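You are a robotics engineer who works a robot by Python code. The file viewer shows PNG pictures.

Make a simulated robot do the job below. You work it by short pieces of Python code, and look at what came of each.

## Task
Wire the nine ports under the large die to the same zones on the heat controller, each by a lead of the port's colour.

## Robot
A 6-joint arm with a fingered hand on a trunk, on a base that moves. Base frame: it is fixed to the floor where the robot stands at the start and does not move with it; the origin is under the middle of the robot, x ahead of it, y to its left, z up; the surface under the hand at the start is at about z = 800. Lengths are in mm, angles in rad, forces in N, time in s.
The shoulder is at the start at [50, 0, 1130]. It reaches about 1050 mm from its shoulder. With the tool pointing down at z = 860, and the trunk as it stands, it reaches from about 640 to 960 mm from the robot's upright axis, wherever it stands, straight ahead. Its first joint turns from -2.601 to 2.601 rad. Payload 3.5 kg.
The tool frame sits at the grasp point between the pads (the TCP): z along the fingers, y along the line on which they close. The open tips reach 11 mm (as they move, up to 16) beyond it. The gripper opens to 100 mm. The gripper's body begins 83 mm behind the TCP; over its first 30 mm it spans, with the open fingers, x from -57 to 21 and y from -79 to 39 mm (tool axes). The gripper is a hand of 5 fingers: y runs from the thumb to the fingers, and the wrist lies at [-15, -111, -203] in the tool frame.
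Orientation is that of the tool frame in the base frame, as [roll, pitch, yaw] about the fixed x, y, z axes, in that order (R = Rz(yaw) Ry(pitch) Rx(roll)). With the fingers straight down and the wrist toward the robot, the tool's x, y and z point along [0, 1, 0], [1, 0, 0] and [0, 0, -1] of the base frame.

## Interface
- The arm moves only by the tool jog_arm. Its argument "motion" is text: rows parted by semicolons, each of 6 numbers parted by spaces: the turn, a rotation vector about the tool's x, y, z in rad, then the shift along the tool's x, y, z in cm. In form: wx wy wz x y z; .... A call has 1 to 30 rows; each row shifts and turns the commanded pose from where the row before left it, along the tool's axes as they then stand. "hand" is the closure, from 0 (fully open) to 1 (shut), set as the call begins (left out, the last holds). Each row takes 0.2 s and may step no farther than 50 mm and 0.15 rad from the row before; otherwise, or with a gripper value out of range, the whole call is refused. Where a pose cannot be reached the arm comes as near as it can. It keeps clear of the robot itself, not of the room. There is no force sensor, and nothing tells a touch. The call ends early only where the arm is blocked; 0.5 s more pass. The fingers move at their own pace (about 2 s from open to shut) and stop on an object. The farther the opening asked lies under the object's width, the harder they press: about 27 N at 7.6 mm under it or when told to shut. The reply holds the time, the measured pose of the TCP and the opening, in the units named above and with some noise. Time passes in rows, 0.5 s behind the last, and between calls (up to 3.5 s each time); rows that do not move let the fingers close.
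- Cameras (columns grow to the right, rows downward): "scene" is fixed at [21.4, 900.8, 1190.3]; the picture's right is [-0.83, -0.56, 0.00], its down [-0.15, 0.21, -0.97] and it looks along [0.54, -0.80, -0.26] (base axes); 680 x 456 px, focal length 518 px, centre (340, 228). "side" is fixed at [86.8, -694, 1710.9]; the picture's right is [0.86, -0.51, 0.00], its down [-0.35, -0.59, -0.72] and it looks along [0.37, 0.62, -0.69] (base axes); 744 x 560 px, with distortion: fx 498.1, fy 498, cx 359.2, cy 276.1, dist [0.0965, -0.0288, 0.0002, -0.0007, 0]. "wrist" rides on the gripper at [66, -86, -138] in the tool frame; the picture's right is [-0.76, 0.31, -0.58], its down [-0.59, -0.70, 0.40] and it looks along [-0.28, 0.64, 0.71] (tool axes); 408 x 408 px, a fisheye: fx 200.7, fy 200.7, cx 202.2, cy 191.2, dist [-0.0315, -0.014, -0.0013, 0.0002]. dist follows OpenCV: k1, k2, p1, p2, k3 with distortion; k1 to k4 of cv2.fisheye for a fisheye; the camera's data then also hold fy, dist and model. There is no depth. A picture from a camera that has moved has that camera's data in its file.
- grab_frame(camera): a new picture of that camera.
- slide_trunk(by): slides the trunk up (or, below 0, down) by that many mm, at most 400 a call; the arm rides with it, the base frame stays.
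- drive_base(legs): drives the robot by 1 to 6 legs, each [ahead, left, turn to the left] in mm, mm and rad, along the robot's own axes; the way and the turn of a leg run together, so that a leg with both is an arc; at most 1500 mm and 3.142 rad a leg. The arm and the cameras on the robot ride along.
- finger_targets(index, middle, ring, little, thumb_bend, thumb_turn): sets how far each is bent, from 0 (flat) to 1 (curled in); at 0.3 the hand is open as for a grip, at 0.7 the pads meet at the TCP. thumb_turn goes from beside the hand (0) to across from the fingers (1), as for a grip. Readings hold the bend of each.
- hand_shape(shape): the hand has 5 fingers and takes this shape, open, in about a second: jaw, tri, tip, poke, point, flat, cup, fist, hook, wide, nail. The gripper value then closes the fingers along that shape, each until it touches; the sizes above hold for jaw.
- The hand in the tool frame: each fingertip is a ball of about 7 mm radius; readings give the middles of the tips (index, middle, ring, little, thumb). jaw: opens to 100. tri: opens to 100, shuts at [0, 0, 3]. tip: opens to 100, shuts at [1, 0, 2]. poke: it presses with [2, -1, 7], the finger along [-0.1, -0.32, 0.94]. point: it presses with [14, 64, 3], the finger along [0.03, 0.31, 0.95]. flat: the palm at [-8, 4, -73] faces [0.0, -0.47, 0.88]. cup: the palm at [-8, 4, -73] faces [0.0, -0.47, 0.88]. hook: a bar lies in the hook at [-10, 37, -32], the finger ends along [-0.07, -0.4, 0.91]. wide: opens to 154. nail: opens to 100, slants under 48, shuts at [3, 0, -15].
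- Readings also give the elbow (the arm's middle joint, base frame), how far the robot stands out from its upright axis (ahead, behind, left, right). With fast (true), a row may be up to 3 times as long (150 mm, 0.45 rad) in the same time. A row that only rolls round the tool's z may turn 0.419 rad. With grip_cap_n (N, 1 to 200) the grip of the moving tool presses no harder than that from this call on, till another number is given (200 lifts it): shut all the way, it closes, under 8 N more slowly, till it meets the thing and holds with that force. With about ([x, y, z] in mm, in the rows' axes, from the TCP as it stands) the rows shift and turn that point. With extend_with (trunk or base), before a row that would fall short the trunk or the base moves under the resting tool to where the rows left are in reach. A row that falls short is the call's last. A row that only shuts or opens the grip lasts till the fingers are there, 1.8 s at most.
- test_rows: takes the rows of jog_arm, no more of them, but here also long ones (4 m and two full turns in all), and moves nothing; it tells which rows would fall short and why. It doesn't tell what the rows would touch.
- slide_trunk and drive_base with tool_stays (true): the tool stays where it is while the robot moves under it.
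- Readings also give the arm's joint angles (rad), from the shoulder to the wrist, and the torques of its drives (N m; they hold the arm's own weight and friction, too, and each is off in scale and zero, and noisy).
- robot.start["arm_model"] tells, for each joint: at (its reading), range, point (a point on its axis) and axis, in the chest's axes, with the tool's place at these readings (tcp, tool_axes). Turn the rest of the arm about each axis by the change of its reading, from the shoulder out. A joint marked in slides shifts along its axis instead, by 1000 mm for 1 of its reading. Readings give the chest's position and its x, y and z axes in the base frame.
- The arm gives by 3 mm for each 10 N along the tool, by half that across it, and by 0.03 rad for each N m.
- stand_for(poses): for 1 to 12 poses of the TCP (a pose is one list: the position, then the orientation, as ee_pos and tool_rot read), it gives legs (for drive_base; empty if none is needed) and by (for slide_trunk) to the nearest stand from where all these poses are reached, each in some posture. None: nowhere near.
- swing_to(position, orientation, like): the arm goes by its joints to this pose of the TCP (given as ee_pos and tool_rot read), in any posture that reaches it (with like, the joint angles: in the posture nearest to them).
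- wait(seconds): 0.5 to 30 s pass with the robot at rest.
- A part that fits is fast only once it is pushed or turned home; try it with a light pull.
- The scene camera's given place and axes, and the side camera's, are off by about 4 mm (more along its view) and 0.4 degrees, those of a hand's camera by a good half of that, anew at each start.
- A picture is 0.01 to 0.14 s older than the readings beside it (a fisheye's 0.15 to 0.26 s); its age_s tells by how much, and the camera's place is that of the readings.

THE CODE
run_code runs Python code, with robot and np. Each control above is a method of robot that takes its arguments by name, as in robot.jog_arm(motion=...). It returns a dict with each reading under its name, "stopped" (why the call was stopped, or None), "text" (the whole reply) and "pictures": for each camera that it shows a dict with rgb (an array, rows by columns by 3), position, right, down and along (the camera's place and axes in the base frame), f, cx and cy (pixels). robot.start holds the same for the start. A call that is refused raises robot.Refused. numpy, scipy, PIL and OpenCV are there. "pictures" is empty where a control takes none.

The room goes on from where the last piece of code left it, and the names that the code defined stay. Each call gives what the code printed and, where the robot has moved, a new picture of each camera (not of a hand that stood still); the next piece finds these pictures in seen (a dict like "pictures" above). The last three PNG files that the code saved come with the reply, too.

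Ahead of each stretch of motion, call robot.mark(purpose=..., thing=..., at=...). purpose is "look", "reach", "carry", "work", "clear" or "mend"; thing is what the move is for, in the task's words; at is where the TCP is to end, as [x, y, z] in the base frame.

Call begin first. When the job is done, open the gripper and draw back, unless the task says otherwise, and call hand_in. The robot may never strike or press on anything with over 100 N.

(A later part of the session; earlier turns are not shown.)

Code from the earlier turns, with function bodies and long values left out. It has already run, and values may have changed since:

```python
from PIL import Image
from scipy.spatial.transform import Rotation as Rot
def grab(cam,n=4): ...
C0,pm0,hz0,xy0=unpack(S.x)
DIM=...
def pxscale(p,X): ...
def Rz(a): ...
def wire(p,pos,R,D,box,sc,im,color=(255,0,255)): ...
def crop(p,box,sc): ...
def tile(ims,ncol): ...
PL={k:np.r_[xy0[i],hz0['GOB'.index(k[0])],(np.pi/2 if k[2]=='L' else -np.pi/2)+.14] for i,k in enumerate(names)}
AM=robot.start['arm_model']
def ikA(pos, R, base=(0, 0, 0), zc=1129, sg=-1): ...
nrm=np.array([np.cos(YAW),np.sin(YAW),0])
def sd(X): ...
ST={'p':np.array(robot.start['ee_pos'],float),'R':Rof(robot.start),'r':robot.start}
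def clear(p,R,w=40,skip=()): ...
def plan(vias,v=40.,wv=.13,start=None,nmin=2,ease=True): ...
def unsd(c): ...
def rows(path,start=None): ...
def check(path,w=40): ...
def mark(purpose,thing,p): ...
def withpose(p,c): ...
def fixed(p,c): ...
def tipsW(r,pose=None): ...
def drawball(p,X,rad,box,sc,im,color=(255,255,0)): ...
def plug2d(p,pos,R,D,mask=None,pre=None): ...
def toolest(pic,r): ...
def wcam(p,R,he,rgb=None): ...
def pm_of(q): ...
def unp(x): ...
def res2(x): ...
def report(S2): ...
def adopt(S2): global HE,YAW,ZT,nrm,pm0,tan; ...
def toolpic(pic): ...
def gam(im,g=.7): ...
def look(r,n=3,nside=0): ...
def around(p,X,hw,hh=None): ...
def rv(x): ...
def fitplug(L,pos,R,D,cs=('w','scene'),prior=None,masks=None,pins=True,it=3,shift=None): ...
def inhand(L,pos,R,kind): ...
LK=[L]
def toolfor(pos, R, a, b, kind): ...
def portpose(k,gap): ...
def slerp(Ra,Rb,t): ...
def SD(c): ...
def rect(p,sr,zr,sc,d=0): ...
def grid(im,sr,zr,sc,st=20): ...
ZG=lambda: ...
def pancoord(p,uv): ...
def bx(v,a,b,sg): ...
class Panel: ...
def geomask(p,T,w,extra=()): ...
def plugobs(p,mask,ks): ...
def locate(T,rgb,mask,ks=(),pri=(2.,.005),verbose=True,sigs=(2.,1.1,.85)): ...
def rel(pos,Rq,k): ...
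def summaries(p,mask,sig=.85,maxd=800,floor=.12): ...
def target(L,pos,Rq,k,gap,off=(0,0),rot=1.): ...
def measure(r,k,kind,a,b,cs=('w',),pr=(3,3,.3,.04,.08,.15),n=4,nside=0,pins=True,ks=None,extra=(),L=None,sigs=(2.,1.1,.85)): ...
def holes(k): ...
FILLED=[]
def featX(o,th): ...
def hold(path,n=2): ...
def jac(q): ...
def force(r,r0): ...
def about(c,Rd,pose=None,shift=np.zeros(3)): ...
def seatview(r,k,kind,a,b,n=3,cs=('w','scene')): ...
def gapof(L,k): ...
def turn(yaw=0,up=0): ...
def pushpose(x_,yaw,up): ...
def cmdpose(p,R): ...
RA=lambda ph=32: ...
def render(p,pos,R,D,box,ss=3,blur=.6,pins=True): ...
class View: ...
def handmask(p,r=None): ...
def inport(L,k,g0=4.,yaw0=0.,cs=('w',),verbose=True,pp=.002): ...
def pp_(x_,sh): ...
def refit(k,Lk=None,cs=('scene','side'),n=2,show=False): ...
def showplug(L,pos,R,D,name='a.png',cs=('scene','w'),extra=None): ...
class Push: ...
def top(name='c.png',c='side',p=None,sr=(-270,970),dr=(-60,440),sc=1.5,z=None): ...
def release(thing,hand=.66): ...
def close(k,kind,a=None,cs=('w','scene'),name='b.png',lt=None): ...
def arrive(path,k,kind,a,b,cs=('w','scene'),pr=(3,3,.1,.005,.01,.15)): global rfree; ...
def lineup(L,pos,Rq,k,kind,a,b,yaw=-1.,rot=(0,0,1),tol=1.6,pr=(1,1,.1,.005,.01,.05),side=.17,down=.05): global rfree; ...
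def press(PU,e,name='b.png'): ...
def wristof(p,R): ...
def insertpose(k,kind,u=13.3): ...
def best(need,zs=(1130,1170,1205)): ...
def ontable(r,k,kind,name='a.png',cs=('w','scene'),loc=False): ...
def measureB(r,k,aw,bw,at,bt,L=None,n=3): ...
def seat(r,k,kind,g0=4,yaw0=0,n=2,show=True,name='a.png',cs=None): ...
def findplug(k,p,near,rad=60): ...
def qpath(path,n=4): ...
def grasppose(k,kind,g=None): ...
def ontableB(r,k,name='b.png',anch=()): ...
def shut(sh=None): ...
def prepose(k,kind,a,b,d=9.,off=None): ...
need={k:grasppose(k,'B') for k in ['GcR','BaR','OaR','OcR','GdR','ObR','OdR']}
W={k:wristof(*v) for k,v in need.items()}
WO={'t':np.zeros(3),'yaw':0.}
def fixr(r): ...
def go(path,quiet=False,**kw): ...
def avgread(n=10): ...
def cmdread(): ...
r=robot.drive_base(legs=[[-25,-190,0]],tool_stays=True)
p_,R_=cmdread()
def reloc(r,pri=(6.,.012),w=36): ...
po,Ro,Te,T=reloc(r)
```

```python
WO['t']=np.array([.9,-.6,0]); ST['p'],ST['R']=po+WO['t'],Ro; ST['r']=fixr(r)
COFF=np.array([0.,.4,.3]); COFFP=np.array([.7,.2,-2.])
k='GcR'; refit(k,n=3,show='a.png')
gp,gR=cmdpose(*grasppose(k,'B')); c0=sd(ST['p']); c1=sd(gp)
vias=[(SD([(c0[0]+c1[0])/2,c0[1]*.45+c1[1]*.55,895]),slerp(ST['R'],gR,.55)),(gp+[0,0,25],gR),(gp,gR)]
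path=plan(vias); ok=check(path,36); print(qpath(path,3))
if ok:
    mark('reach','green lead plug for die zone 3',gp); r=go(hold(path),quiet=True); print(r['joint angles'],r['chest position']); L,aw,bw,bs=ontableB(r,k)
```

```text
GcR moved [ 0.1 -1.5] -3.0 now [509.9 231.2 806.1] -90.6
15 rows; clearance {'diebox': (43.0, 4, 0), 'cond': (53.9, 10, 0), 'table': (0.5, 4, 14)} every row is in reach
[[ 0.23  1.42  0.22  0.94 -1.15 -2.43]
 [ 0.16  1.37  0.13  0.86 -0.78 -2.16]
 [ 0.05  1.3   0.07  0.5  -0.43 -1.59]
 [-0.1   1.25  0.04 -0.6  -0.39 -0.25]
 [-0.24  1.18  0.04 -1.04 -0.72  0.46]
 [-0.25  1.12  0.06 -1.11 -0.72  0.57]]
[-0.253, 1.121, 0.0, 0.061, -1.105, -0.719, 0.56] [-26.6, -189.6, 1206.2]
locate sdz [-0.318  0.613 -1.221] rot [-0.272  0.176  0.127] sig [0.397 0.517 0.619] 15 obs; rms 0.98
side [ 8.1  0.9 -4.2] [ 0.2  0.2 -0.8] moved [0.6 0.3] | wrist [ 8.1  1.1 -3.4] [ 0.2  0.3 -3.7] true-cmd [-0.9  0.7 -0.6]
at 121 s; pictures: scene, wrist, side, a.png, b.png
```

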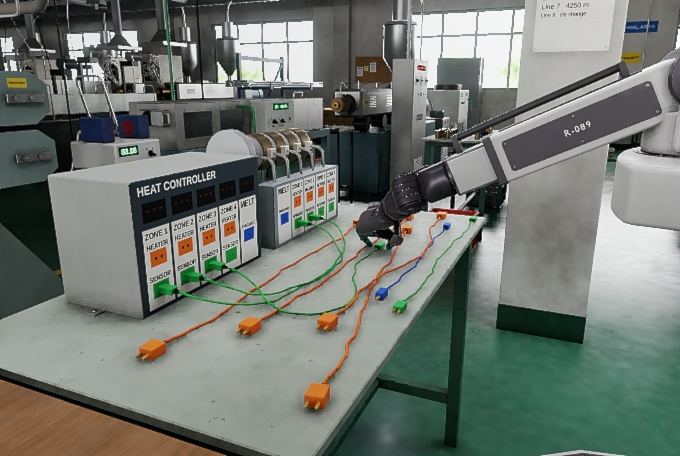

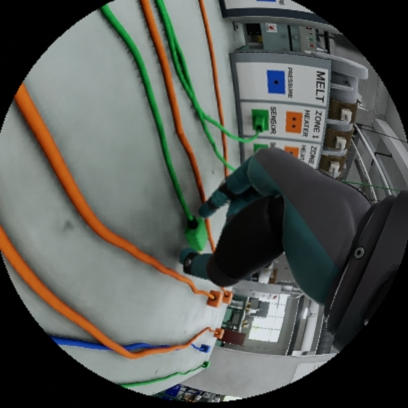

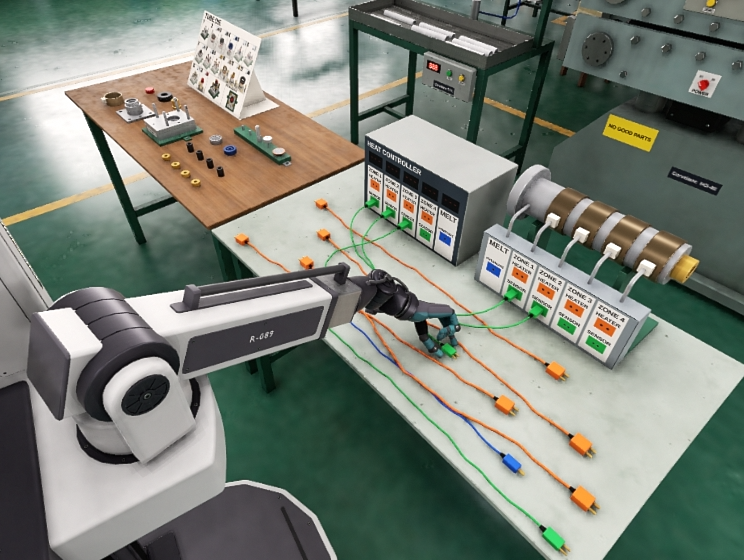

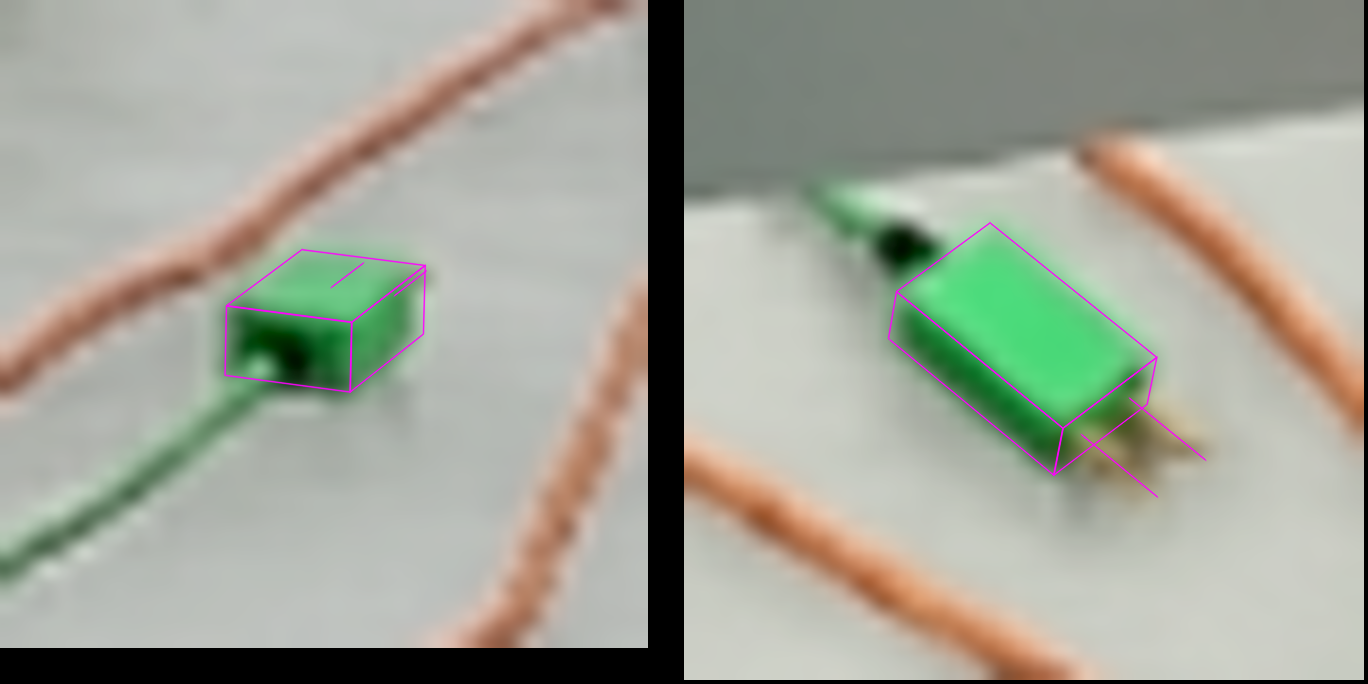

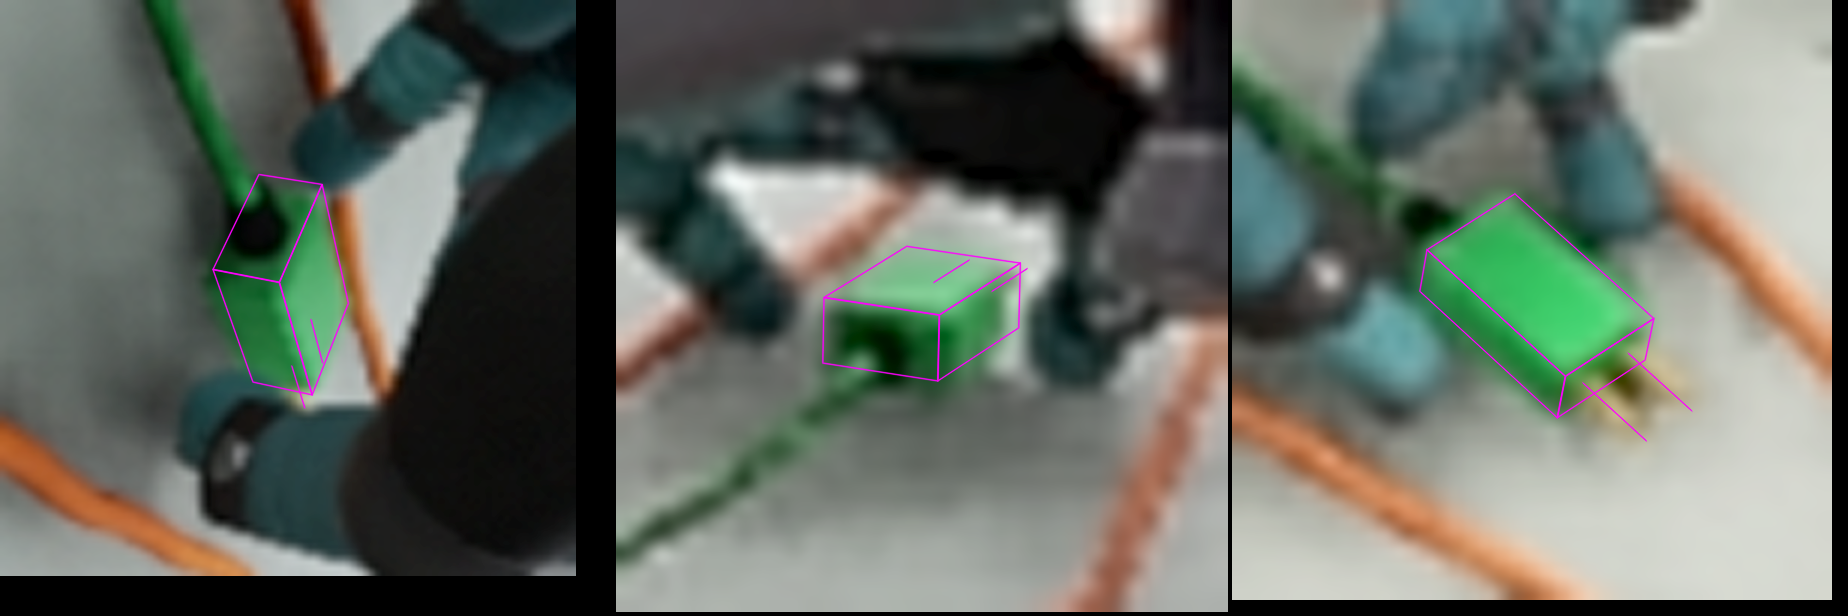

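```python
r=shut(); L,aw,bw,bs=ontableB(r,k); at=aw; bt=(bw+bs)/2
```

```text
closed w 17.7 [0.6, 16.1, 2.7] [0.8, -12.2, 1.6]
locate sdz [-0.291  0.562 -1.295] rot [-0.177  0.192  0.132] sig [0.399 0.518 0.626] 15 obs; rms 0.94
side [ 7.4  2.5 -4.1] [ 0.2  0.1 -1. ] moved [0.  1.9] | wrist [ 7.4  1.5 -3. ] [ 0.2  0.1 -9.2] true-cmd [-0.9  0.6 -0.6]
at 122 s; pictures: scene, wrist, side, b.png
```

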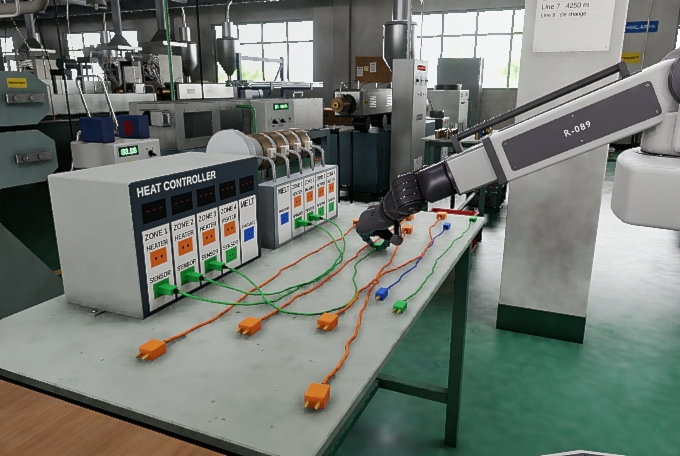

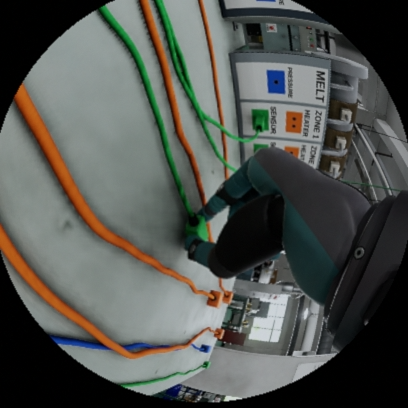

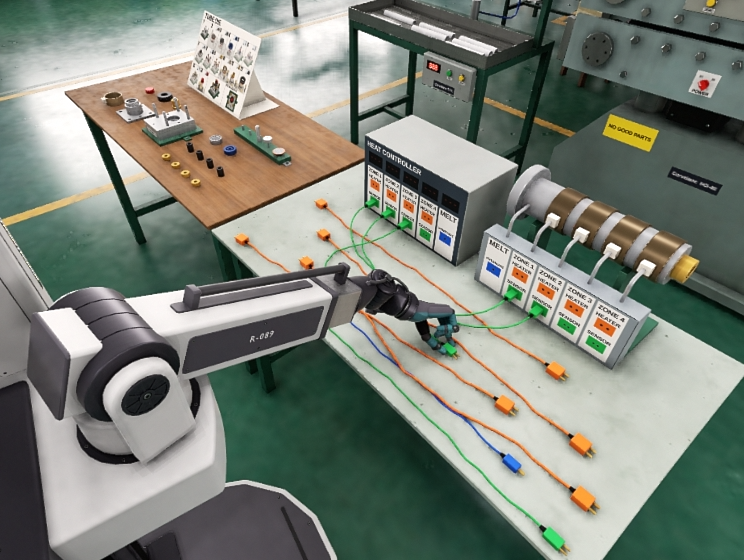

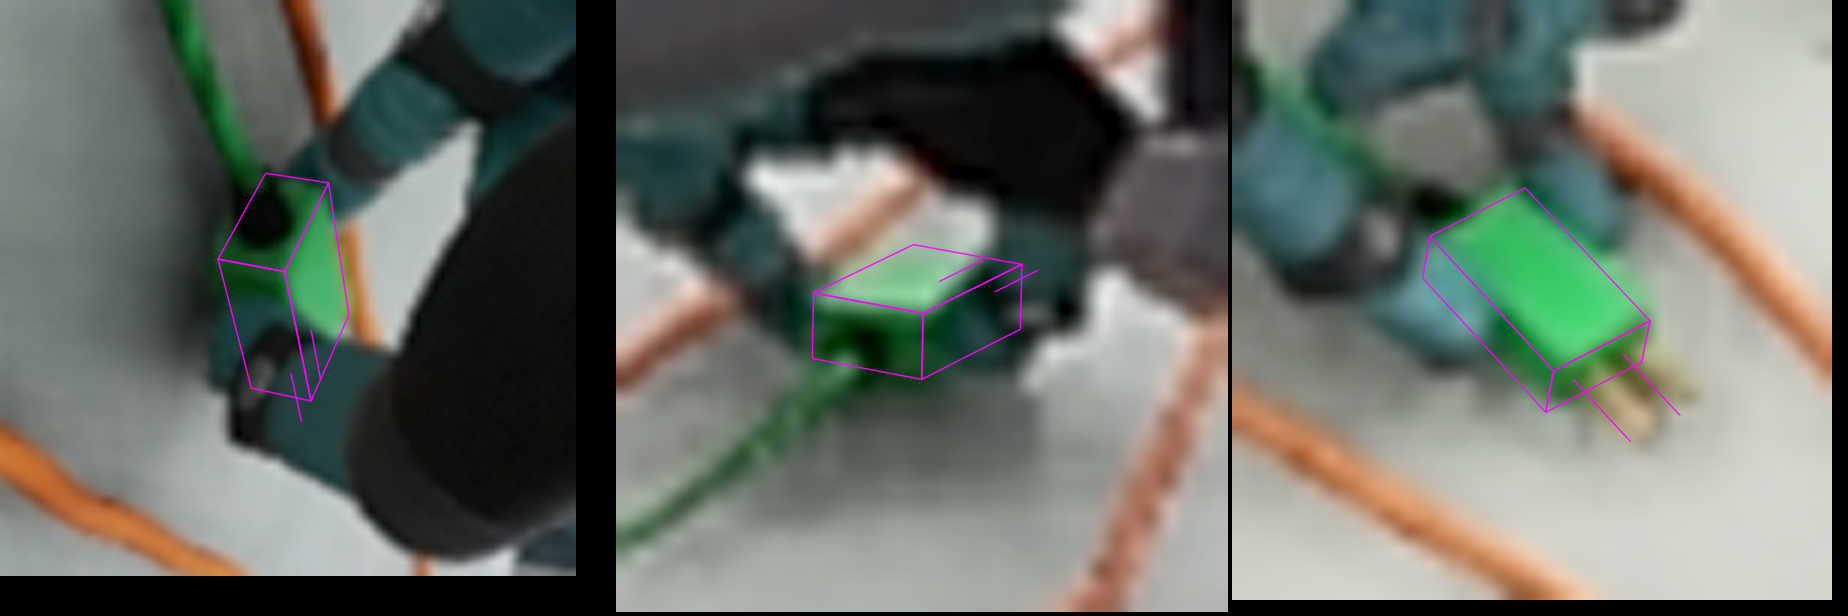

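```python
def ontableB(r,k,name='b.png',anch=()):
    L=look(r,2,3); LK.append(L); D=DIM[k[0]]; g=PL[k]
    Te=((ST['p']+COFF+np.array(r['ee_pos'])+[.3,.3,0])/2,ST['R']); Wc=wcam(*Te,HE,L['w']['rgb'])
    ex=[(g[:3],24)]+[(pm0[j]-nrm*d_,rr_) for j in FILLED for d_,rr_ in((8,19),(24,19),(45,10))]
    try: Te,ob=locate(Te,L['w']['rgb'],geomask(Wc,Te,10,ex),anch,pri=(1.2,.003))
    except Exception as e: print('no locate',e)
    L['T']=Te; L['w']=wcam(*Te,HE,L['w']['rgb'])
    pos,Rq,x,sg=fitplug(L,g[:3],Rz(g[3]),D,cs=('side',),prior=[2,4,.02,.001,.001,.2]); a1,b1=inhand(L,pos,Rq,'B')
    pos2,Rq2,x2,sg2=fitplug(L,pos,Rq,D,cs=('w',),prior=[.05,4,4,.001,.001,.002]); a,b=inhand(L,pos2,Rq2,'B')
    print('side',a1.round(1),np.degrees(b1).round(1),'moved',x[:2].round(1),'| wrist',a.round(1),np.degrees(b).round(1),'true-cmd',(Te[0]-ST['p']).round(1))
    showplug(L,pos2,Rq2,D,name=name,cs=('w','scene','side')); L['bs']=b1; L['as']=a1; return L,a,b,b1
def measureB(r,k,a,b,L=None,n=3,pr=(.1,3,3,.005,.02,.006)):
    L,pos,Rq,a,b=measure(r,k,'B',a,b,cs=('w',),n=n,nside=2,pr=pr,L=L); D=DIM[k[1].upper()]
    pj,Rj,x,sg=fitplug(L,pos,Rq,D,cs=('w','scene'),prior=[2,2,2,.005,.03,.01]); print('joint:',rel(pj,Rj,k),x[:3].round(1),sg.round(2))
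    ps,Rs,x,sg=fitplug(L,pos,Rq,D,cs=('scene',),prior=[2,.2,2,.005,.01,.01]); print('scene:',rel(ps,Rs,k),x[:3].round(1))
    pf,Rf,x,sg=fitplug(L,pj,Rj,D,cs=('w','scene'),prior=[2,2,2,.05,.08,.1]); print('free:',rel(pf,Rf,k),x[:3].round(1))
    print('true-cmd',L['T'][0]-ST['p']); L['alt']=[(pj,Rj),(ps,Rs),(pf,Rf)]
    ims=[]
    for c,ov in (('w',1),('scene',0),('scene',1)):
        hw=int(pxscale(L[c],pj)*42)+2; sc=int(640/2/hw); bb=around(L[c],pj,hw); im=gam(crop(L[c],bb,sc),.7)
        if ov: wire(L[c],pj,Rj,D,bb,sc,im); holes(k)(L[c],bb,sc,im)
        ims.append(im)
    Image.fromarray(tile(ims,3)).save('a.png')
    return L,pj,Rj
L,aw,bw,bs=ontableB(r,k)
pe,Re=prepose('Dg3','B',aw,bw,d=5.,off=COFFP); c0=sd(ST['p']); c1=sd(pe)
vias=[(ST['p']+[0,0,25],ST['R']),(SD([c0[0]*.35+c1[0]*.65,c0[1]*.55+c1[1]*.45,860]),slerp(ST['R'],Re,.6)),(pe-nrm*16,Re),(pe,Re)]
path=plan(vias,v=34); ok=check(path,20); print(qpath(path,3))
if ok:
    mark('carry','green lead plug to die zone 3',pe); r=go(hold(path),quiet=True); rfree=r; print(r['width'],r['fingertips'][0],r['fingertips'][4]); L,pos,Rq=measureB(r,'Dg3',aw,bw)
```

```text
locate sdz [-0.355  0.354 -1.291] rot [-0.187  0.198  0.14 ] sig [0.398 0.52  0.628] 15 obs; rms 0.97
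side [ 7.3  2.5 -4.1] [ 0.2  0.2 -1.1] moved [0.  1.9] | wrist [ 7.3  1.6 -3.2] [ 0.2  0.2 -1.1] true-cmd [-0.9  0.6 -0.6]
16 rows; clearance {'diebox': (30.4, 10, 15), 'table': (16.9, 4, 0)} every row is in reach
[[-0.25  1.15  0.05 -1.08 -0.73  0.53]
 [-0.09  1.19  0.03 -0.76 -0.38 -0.06]
 [ 0.1   1.22  0.06  0.59 -0.35 -1.68]
 [ 0.24  1.26  0.13  0.96 -0.74 -2.31]
 [ 0.32  1.29  0.22  0.99 -1.12 -2.58]
 [ 0.31  1.31  0.29  0.98 -1.24 -2.64]
 [ 0.31  1.31  0.29  0.98 -1.24 -2.64]]
16.6 [1.3, 15.0, 3.1] [-2.1, -10.3, 0.8]
locate sdz [-0.268 -0.864 -1.612] rot [0.119 0.143 0.015] sig [0.285 0.093 0.214] 12 obs; rms 0.56
in hand [ 7.32  0.68 -1.89] [ 0.1  0.9 -1.1] sig [0.1  0.41 0.22 0.   0.01 0.01]
pin tip ds 0.24 d 5.53 dz 3.10; roll/pitch/yaw [0.  1.1 0.2]
joint: pin tip ds -0.83 d 5.03 dz 2.14; roll/pitch/yaw [-0.1  2.   0.5] [ 0.5  0.9 -0.5] [0.55 0.38 0.21 0.   0.01 0.01]
scene: pin tip ds 0.20 d 4.81 dz 1.66; roll/pitch/yaw [0.  1.2 0.2] [ 0.7  0.  -1.4]
free: pin tip ds -2.83 d 5.33 dz 2.19; roll/pitch/yaw [-2.8  2.1  4.5] [-0.2  0.1  0.2]
true-cmd [0.091 0.683 0.33 ]
at 126 s; pictures: scene, wrist, side, b.png, a.png
```

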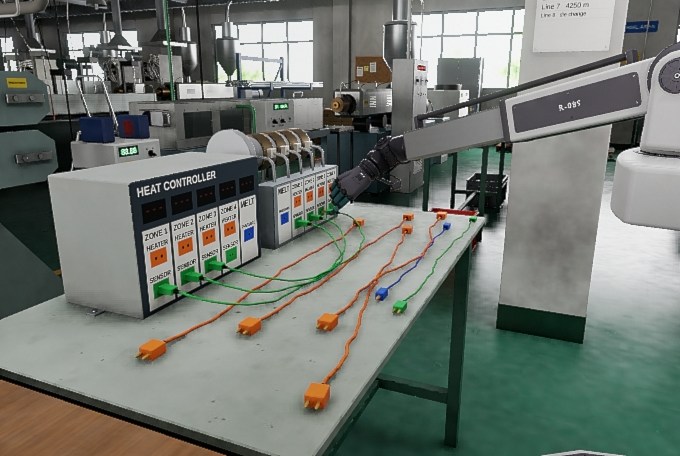

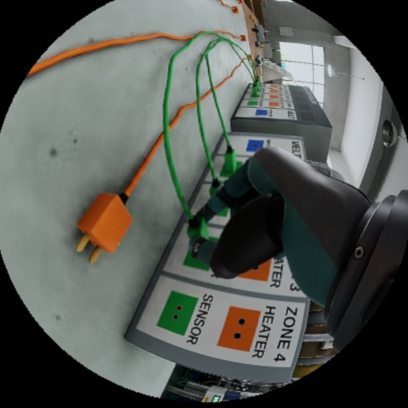

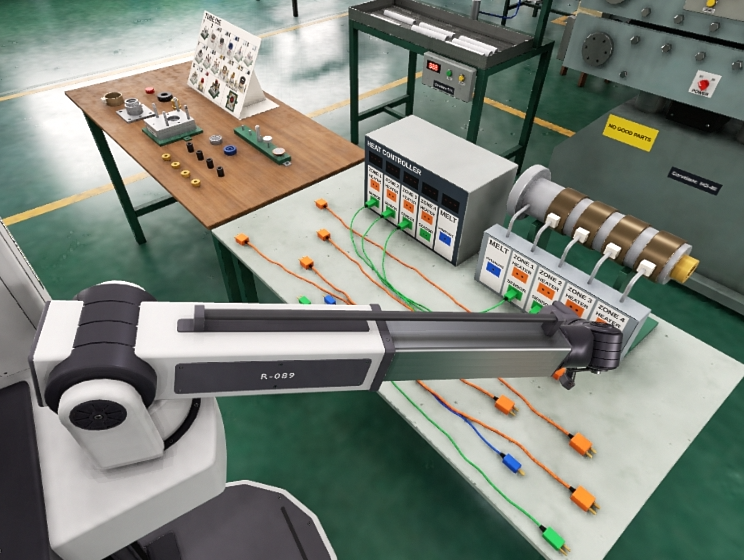

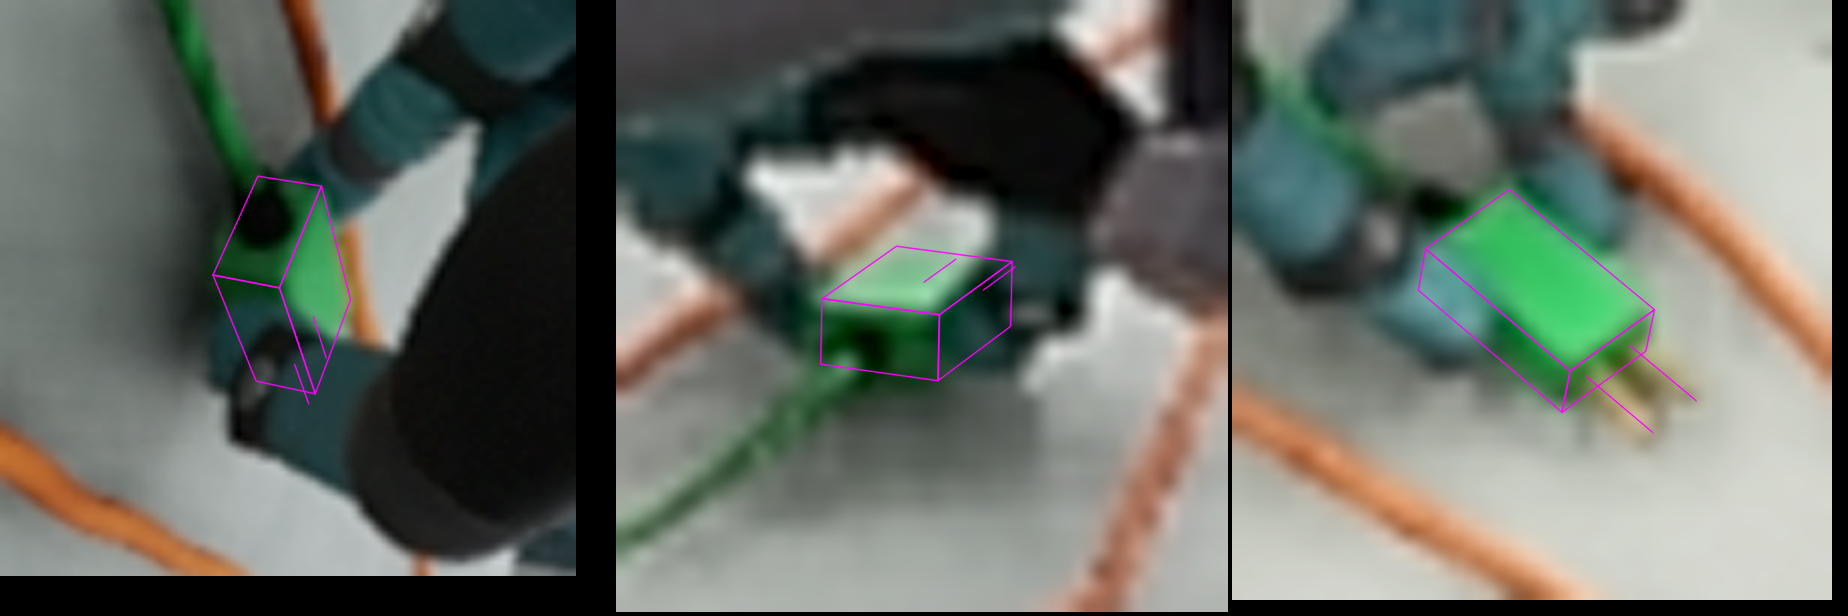

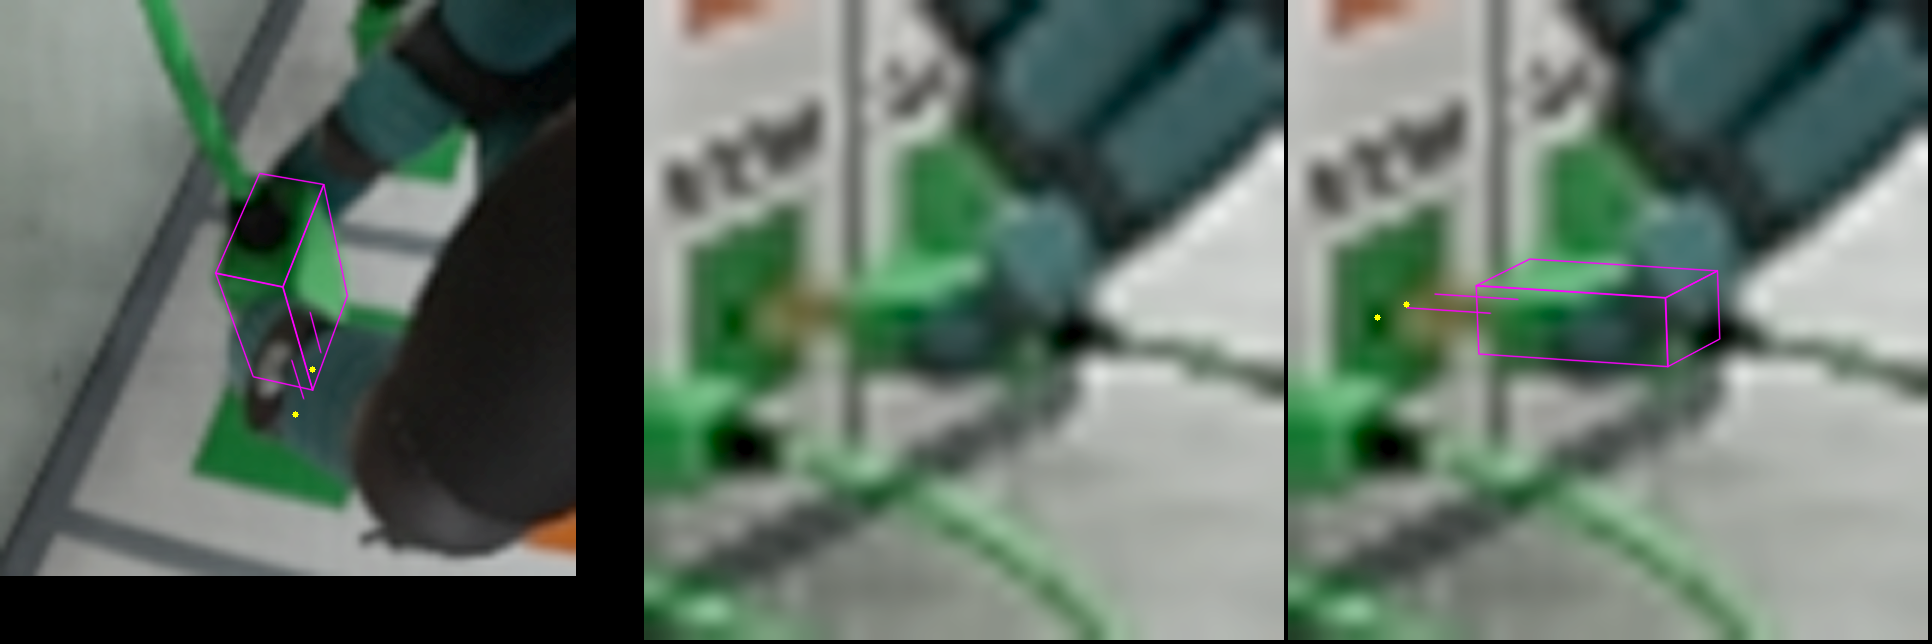

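```python
Lprev=[l for l in LK if l.get('k')=='Dg2'][-1]; Ltab=[l for l in LK if 'as' in l][-1]
Wn=grab('wrist',8)
ims=[gam(crop(p_,(170,200,240,280),9),.6) for p_ in (Lprev['w'],Ltab['w'],dict(L['w'],rgb=Wn['rgb']))]
Sn=fixed(grab('scene',8),'scene'); bb=around(Sn,pos,17); ims2=[gam(crop(Sn,bb,18),.6),gam(crop(Lprev['scene'],around(Lprev['scene'],Lprev['plug'][0],17),18),.6)]
Image.fromarray(tile(ims,3)).save('a.png'); Image.fromarray(tile(ims2,2)).save('b.png')
print(r['text'])
```

```text
time_s: 126.2
ee_pos: [837.4, -284.5, 848.4]
tool_rot: [-3.136, 0.732, -2.939]
width: 16.6
shape: tip
bend: [0.63, 1.0, 1.0, 1.0, 0.65, 1.0]
fingertips: [[1.3, 15.0, 3.1], [-7.8, -14.7, -49.3], [-22.4, -19.1, -54.2], [-30.6, -16.3, -62.8], [-2.1, -10.3, 0.8]]
joint angles: [0.311, 1.312, 0.0, 0.293, 0.974, -1.243, -2.637]
joint torques: [0.08, 19.25, 0.75, -6.06, 1.19, -0.24, 0.25]
elbow: [645.4, -391.1, 1035.1]
joints allow a turn about the tool's z of: [2.094, -0.698]
trunk travel left (down, up): [-702.0, 8.0]
robot x, y, heading: [-24.7, -191.7, 0.007]
stands out: [881.0, 321.0, 310.0, 310.0]
chest position: [-25.9, -190.9, 1207.3]
chest axes: [[1.0, 0.0012, 0.0003], [-0.0012, 1.0, -0.0002], [-0.0003, 0.0002, 1.0]]
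at 126 s; pictures: a.png, b.png
```

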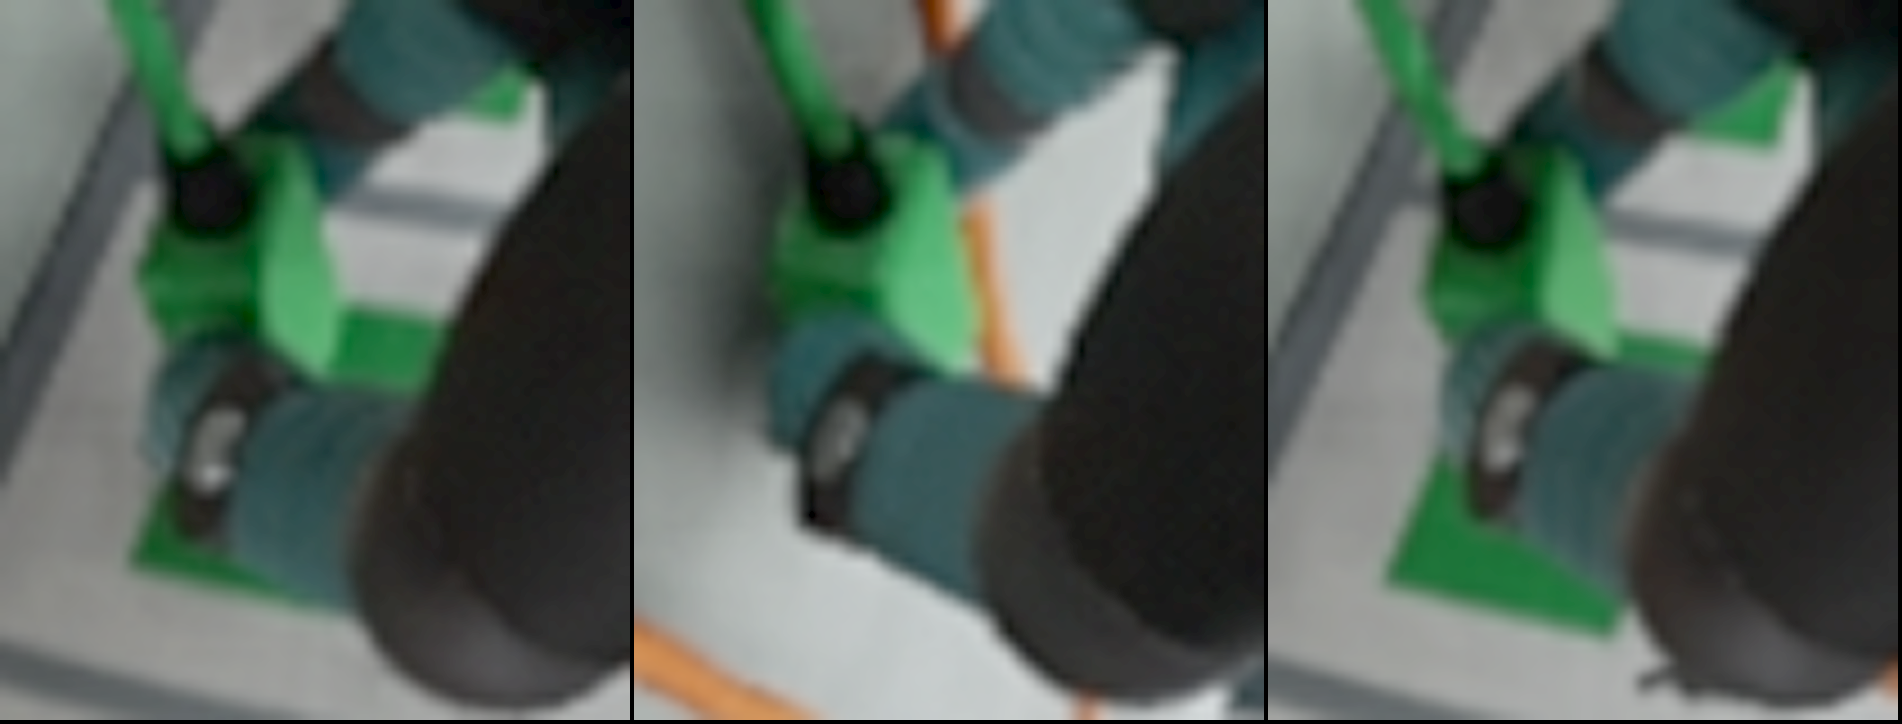

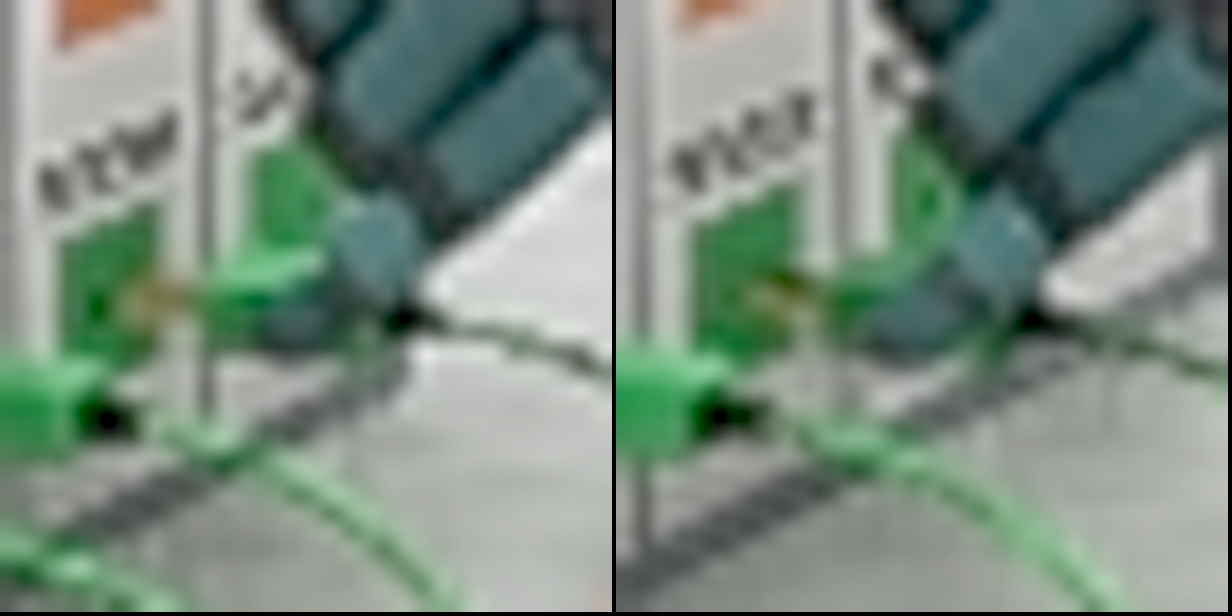

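```python
pj,Rj=L['alt'][0]; pf,Rf=L['alt'][2]
pm_=(pj+pf)/2; Rm_=slerp(Rj,Rf,.5); print(rel(pm_,Rm_,'Dg3'))
PU=Push(L,pm_,Rm_,'Dg3','B',side=.14,rot=(0,0,.6)); mark('work','green lead plug into die zone 3',PU.at(13.3)[0])
r=PU.run([-3.5,-1.5,1.5,4.5,6.5]); L,x=seat(r,'Dg3','B',7,0)
```

```text
pin tip ds -1.83 d 5.16 dz 2.18; roll/pitch/yaw [-1.4  2.1  2.5]
u 6.5 F [ 1.6  6.  -0.6] tips [1.3, 15.0, 3.1] [1.0, -11.7, 1.9]
locate sdz [-1.358 -0.562 -1.19 ] rot [ 0.188 -0.018  0.025] sig [0.308 0.104 0.179] 10 obs; rms 0.67
gap 10.37 yaw 2.4 pitch -0.0 ds 0.03 rms 0.51
in hand [ 4.9  1.2 -2.9] [-0.  -0.2  2.3] true-cmd [-0.7  0.7  0. ] tool sdz [ 2.4 30.1  2.9]
at 128 s; pictures: scene, wrist, side, a.png
```

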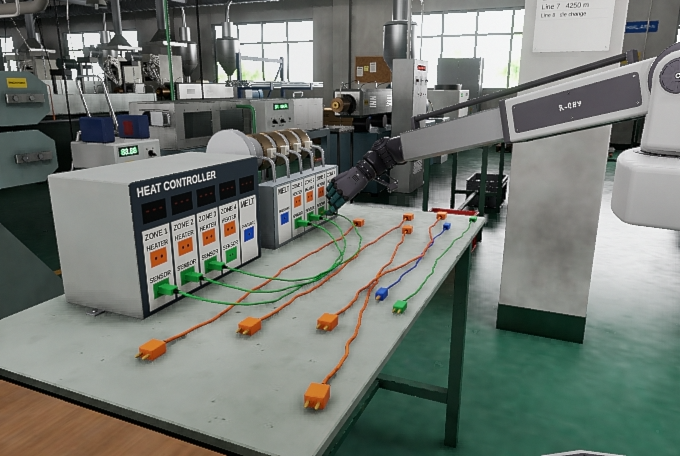

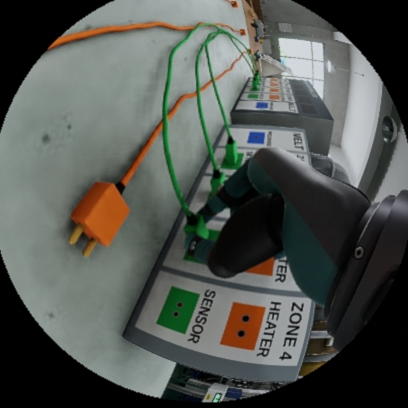

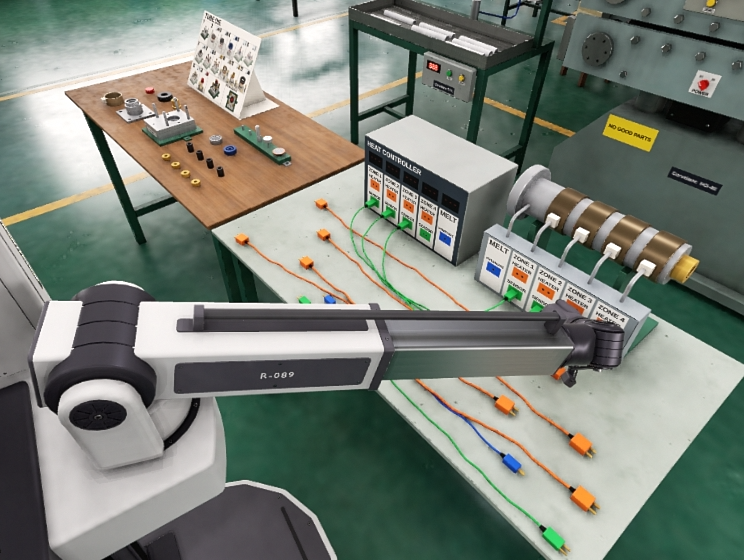

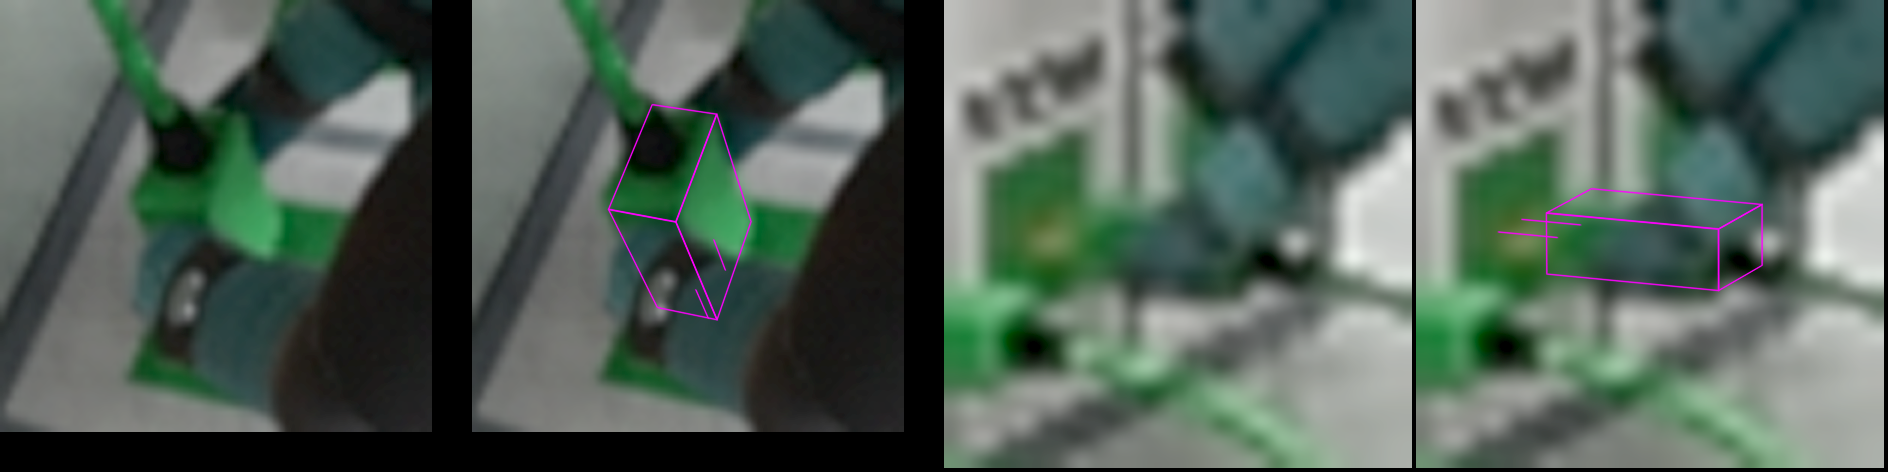

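```python
L,pos,Rq=measureB(r,'Dg3',np.array([5.5,1.5,-3]),np.radians([0,0,0.]),n=8,pr=(1.5,3,3,.005,.03,.03))
```

```text
locate sdz [-1.359 -0.569 -1.188] rot [ 0.184 -0.008  0.026] sig [0.308 0.104 0.179] 10 obs; rms 0.68
in hand [ 5.51  1.58 -3.18] [-0.  -0.9  0. ] sig [1.26 0.94 0.56 0.   0.02 0.02]
pin tip ds 0.73 d -3.55 dz 0.06; roll/pitch/yaw [ 0.  -0.7  0.1]
joint: pin tip ds 0.48 d -3.84 dz -0.09; roll/pitch/yaw [-0.  -0.8  0.1] [ 0.3  0.2 -0.2] [0.89 0.63 0.39 0.   0.02 0.01]
scene: pin tip ds 0.72 d -3.79 dz -0.40; roll/pitch/yaw [ 0.  -0.7  0.1] [ 0.2  0.  -0.4]
free: pin tip ds 0.11 d -4.01 dz 0.05; roll/pitch/yaw [-1.  -1.1  0.6] [ 0.2  0.1 -0. ]
true-cmd [-0.652  0.728  0.004]
at 128 s; pictures: a.png
```

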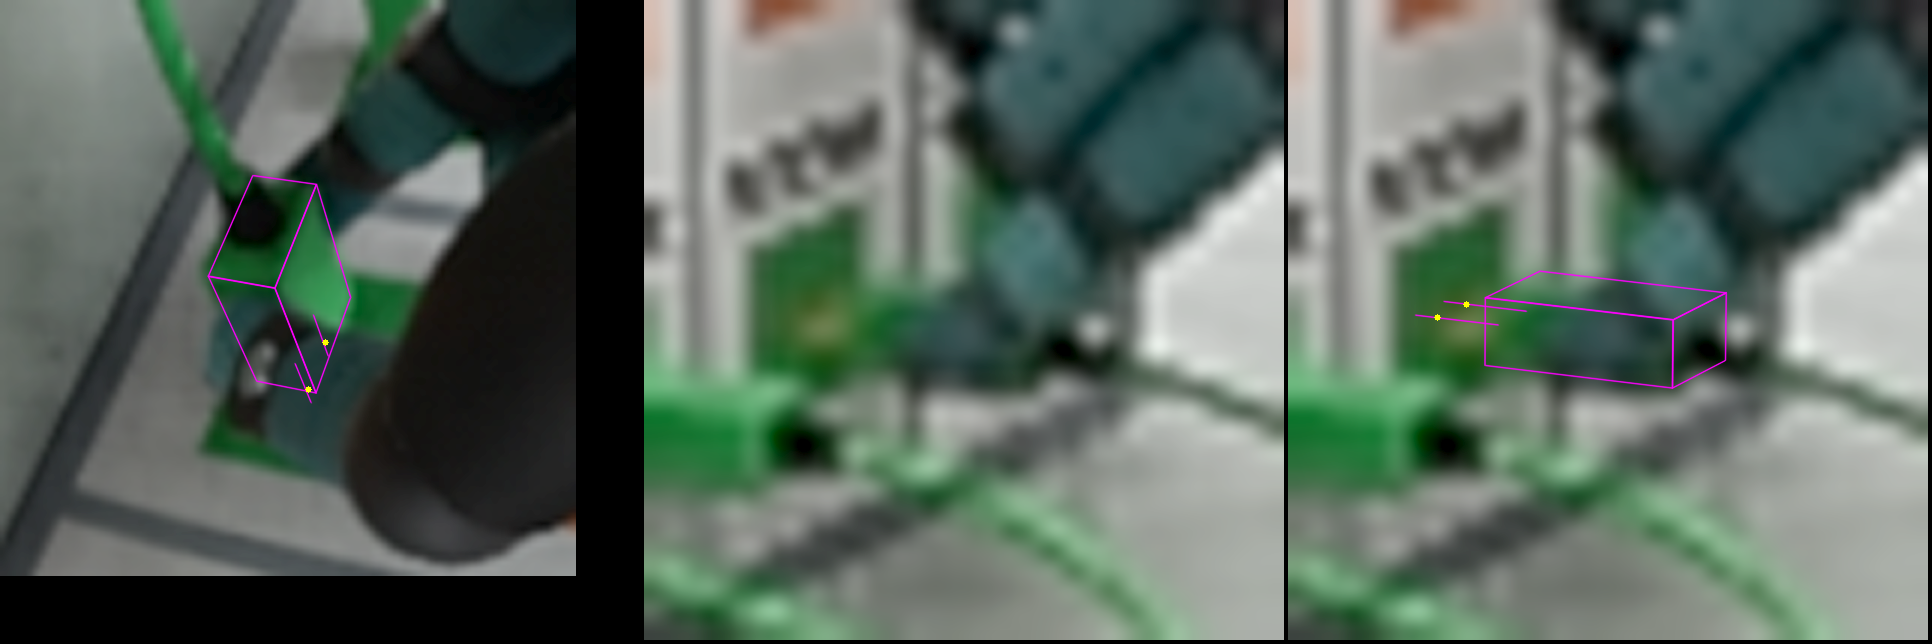

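```python
r=PU.run([9,12],ds=-.7); L,x=seat(r,'Dg3','B',6,0)
```

```text
u 12 F [ 1.9  8.6 -1. ] tips [1.3, 15.0, 3.1] [2.5, -11.6, 1.3]
locate sdz [-1.129 -0.802 -0.731] rot [ 0.133  0.093 -0.003] sig [0.303 0.103 0.174] 9 obs; rms 0.51
gap 7.78 yaw 0.9 pitch -0.1 ds 0.02 rms 0.48
in hand [ 4.2  1.5 -3.6] [ 0.  -0.3  0.8] true-cmd [-2.9  0.8  0.9] tool sdz [ 1.9 26.7  3.5]
at 129 s; pictures: scene, wrist, side, a.png
```

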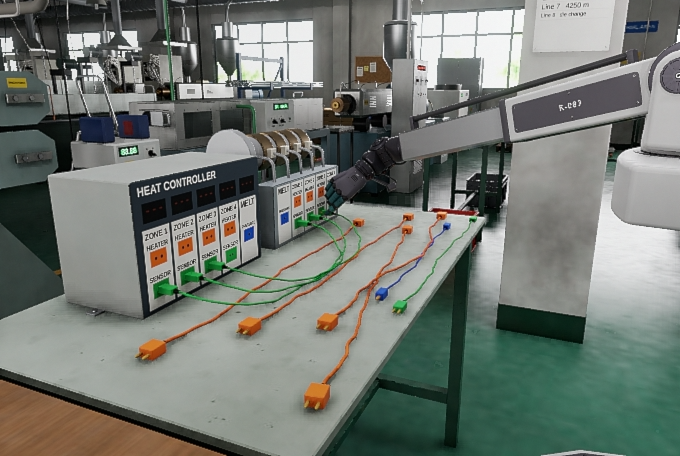

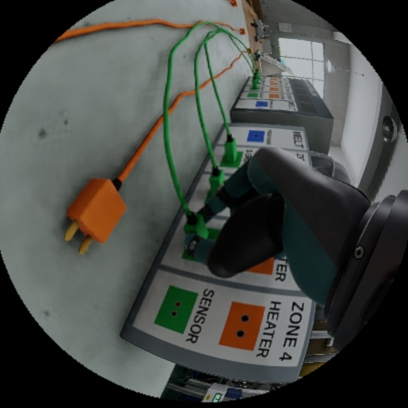

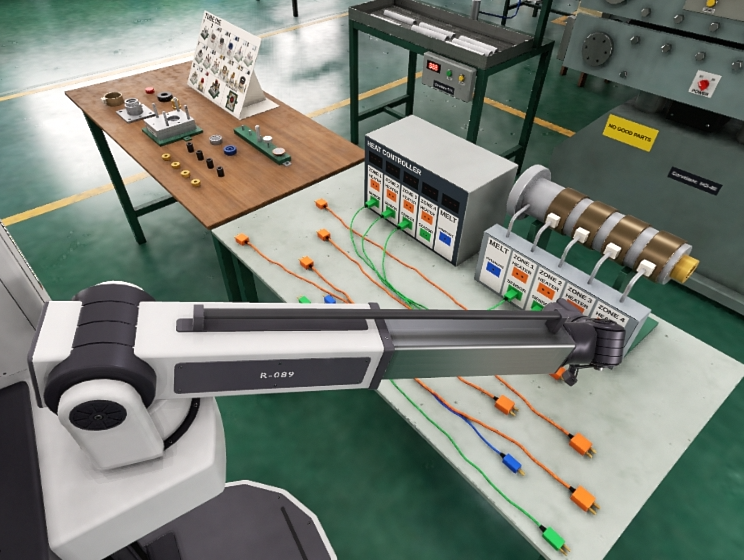

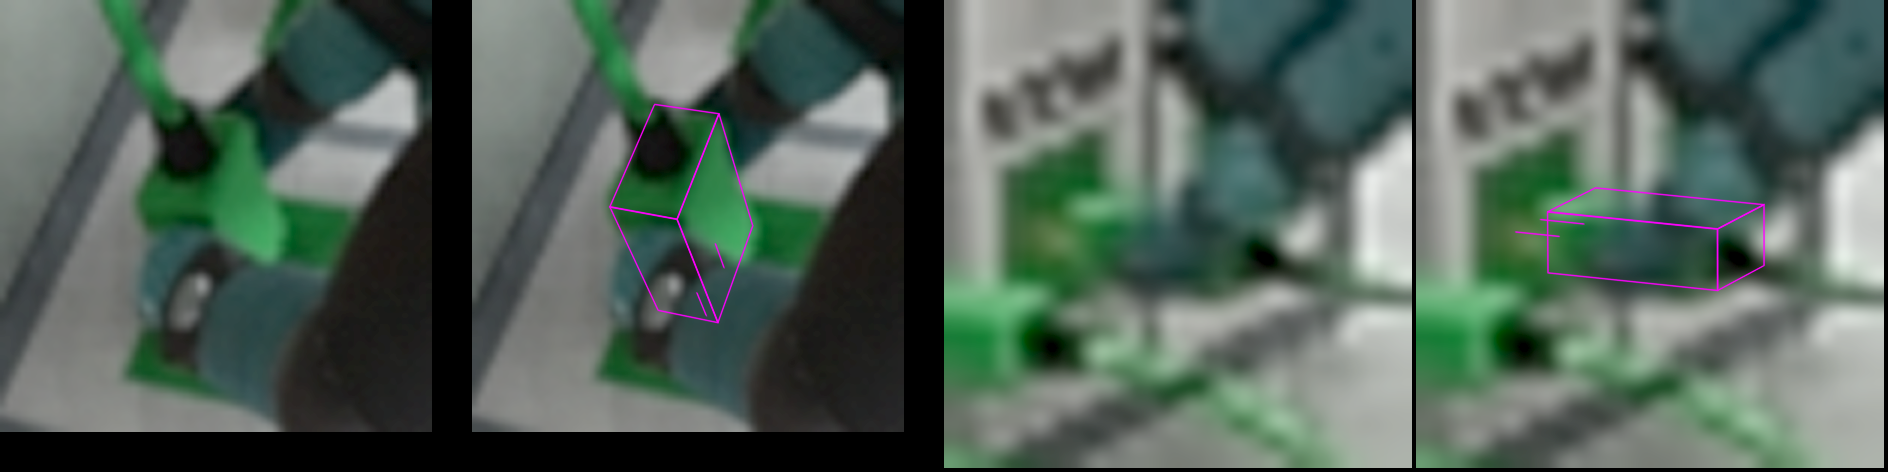

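```python
r=go(hold([PU.at(15,-.6),PU.at(18,-.4),PU.at(21,-.2),PU.at(23.3,0)]),quiet=True); print(force(r,rfree),r['fingertips'][0],r['fingertips'][4]); L,x=seat(r,'Dg3','B',1,0)
```

```text
[ 5.1 19.5 -3.2] [1.7, 15.9, 3.8] [1.5, -10.8, 1.1]
locate sdz [-1.991 -0.639 -1.522] rot [-0.     0.156 -0.009] sig [0.292 0.106 0.152] 10 obs; rms 0.51
gap 0.61 yaw 1.8 pitch -0.0 ds 0.00 rms 0.43
in hand [ 4.3  2.7 -3.8] [-0.1 -0.5  1.4] true-cmd [-7.1  0.9  1.8] tool sdz [ 3.4 19.6  3.9]
at 130 s; pictures: scene, wrist, side, a.png
```

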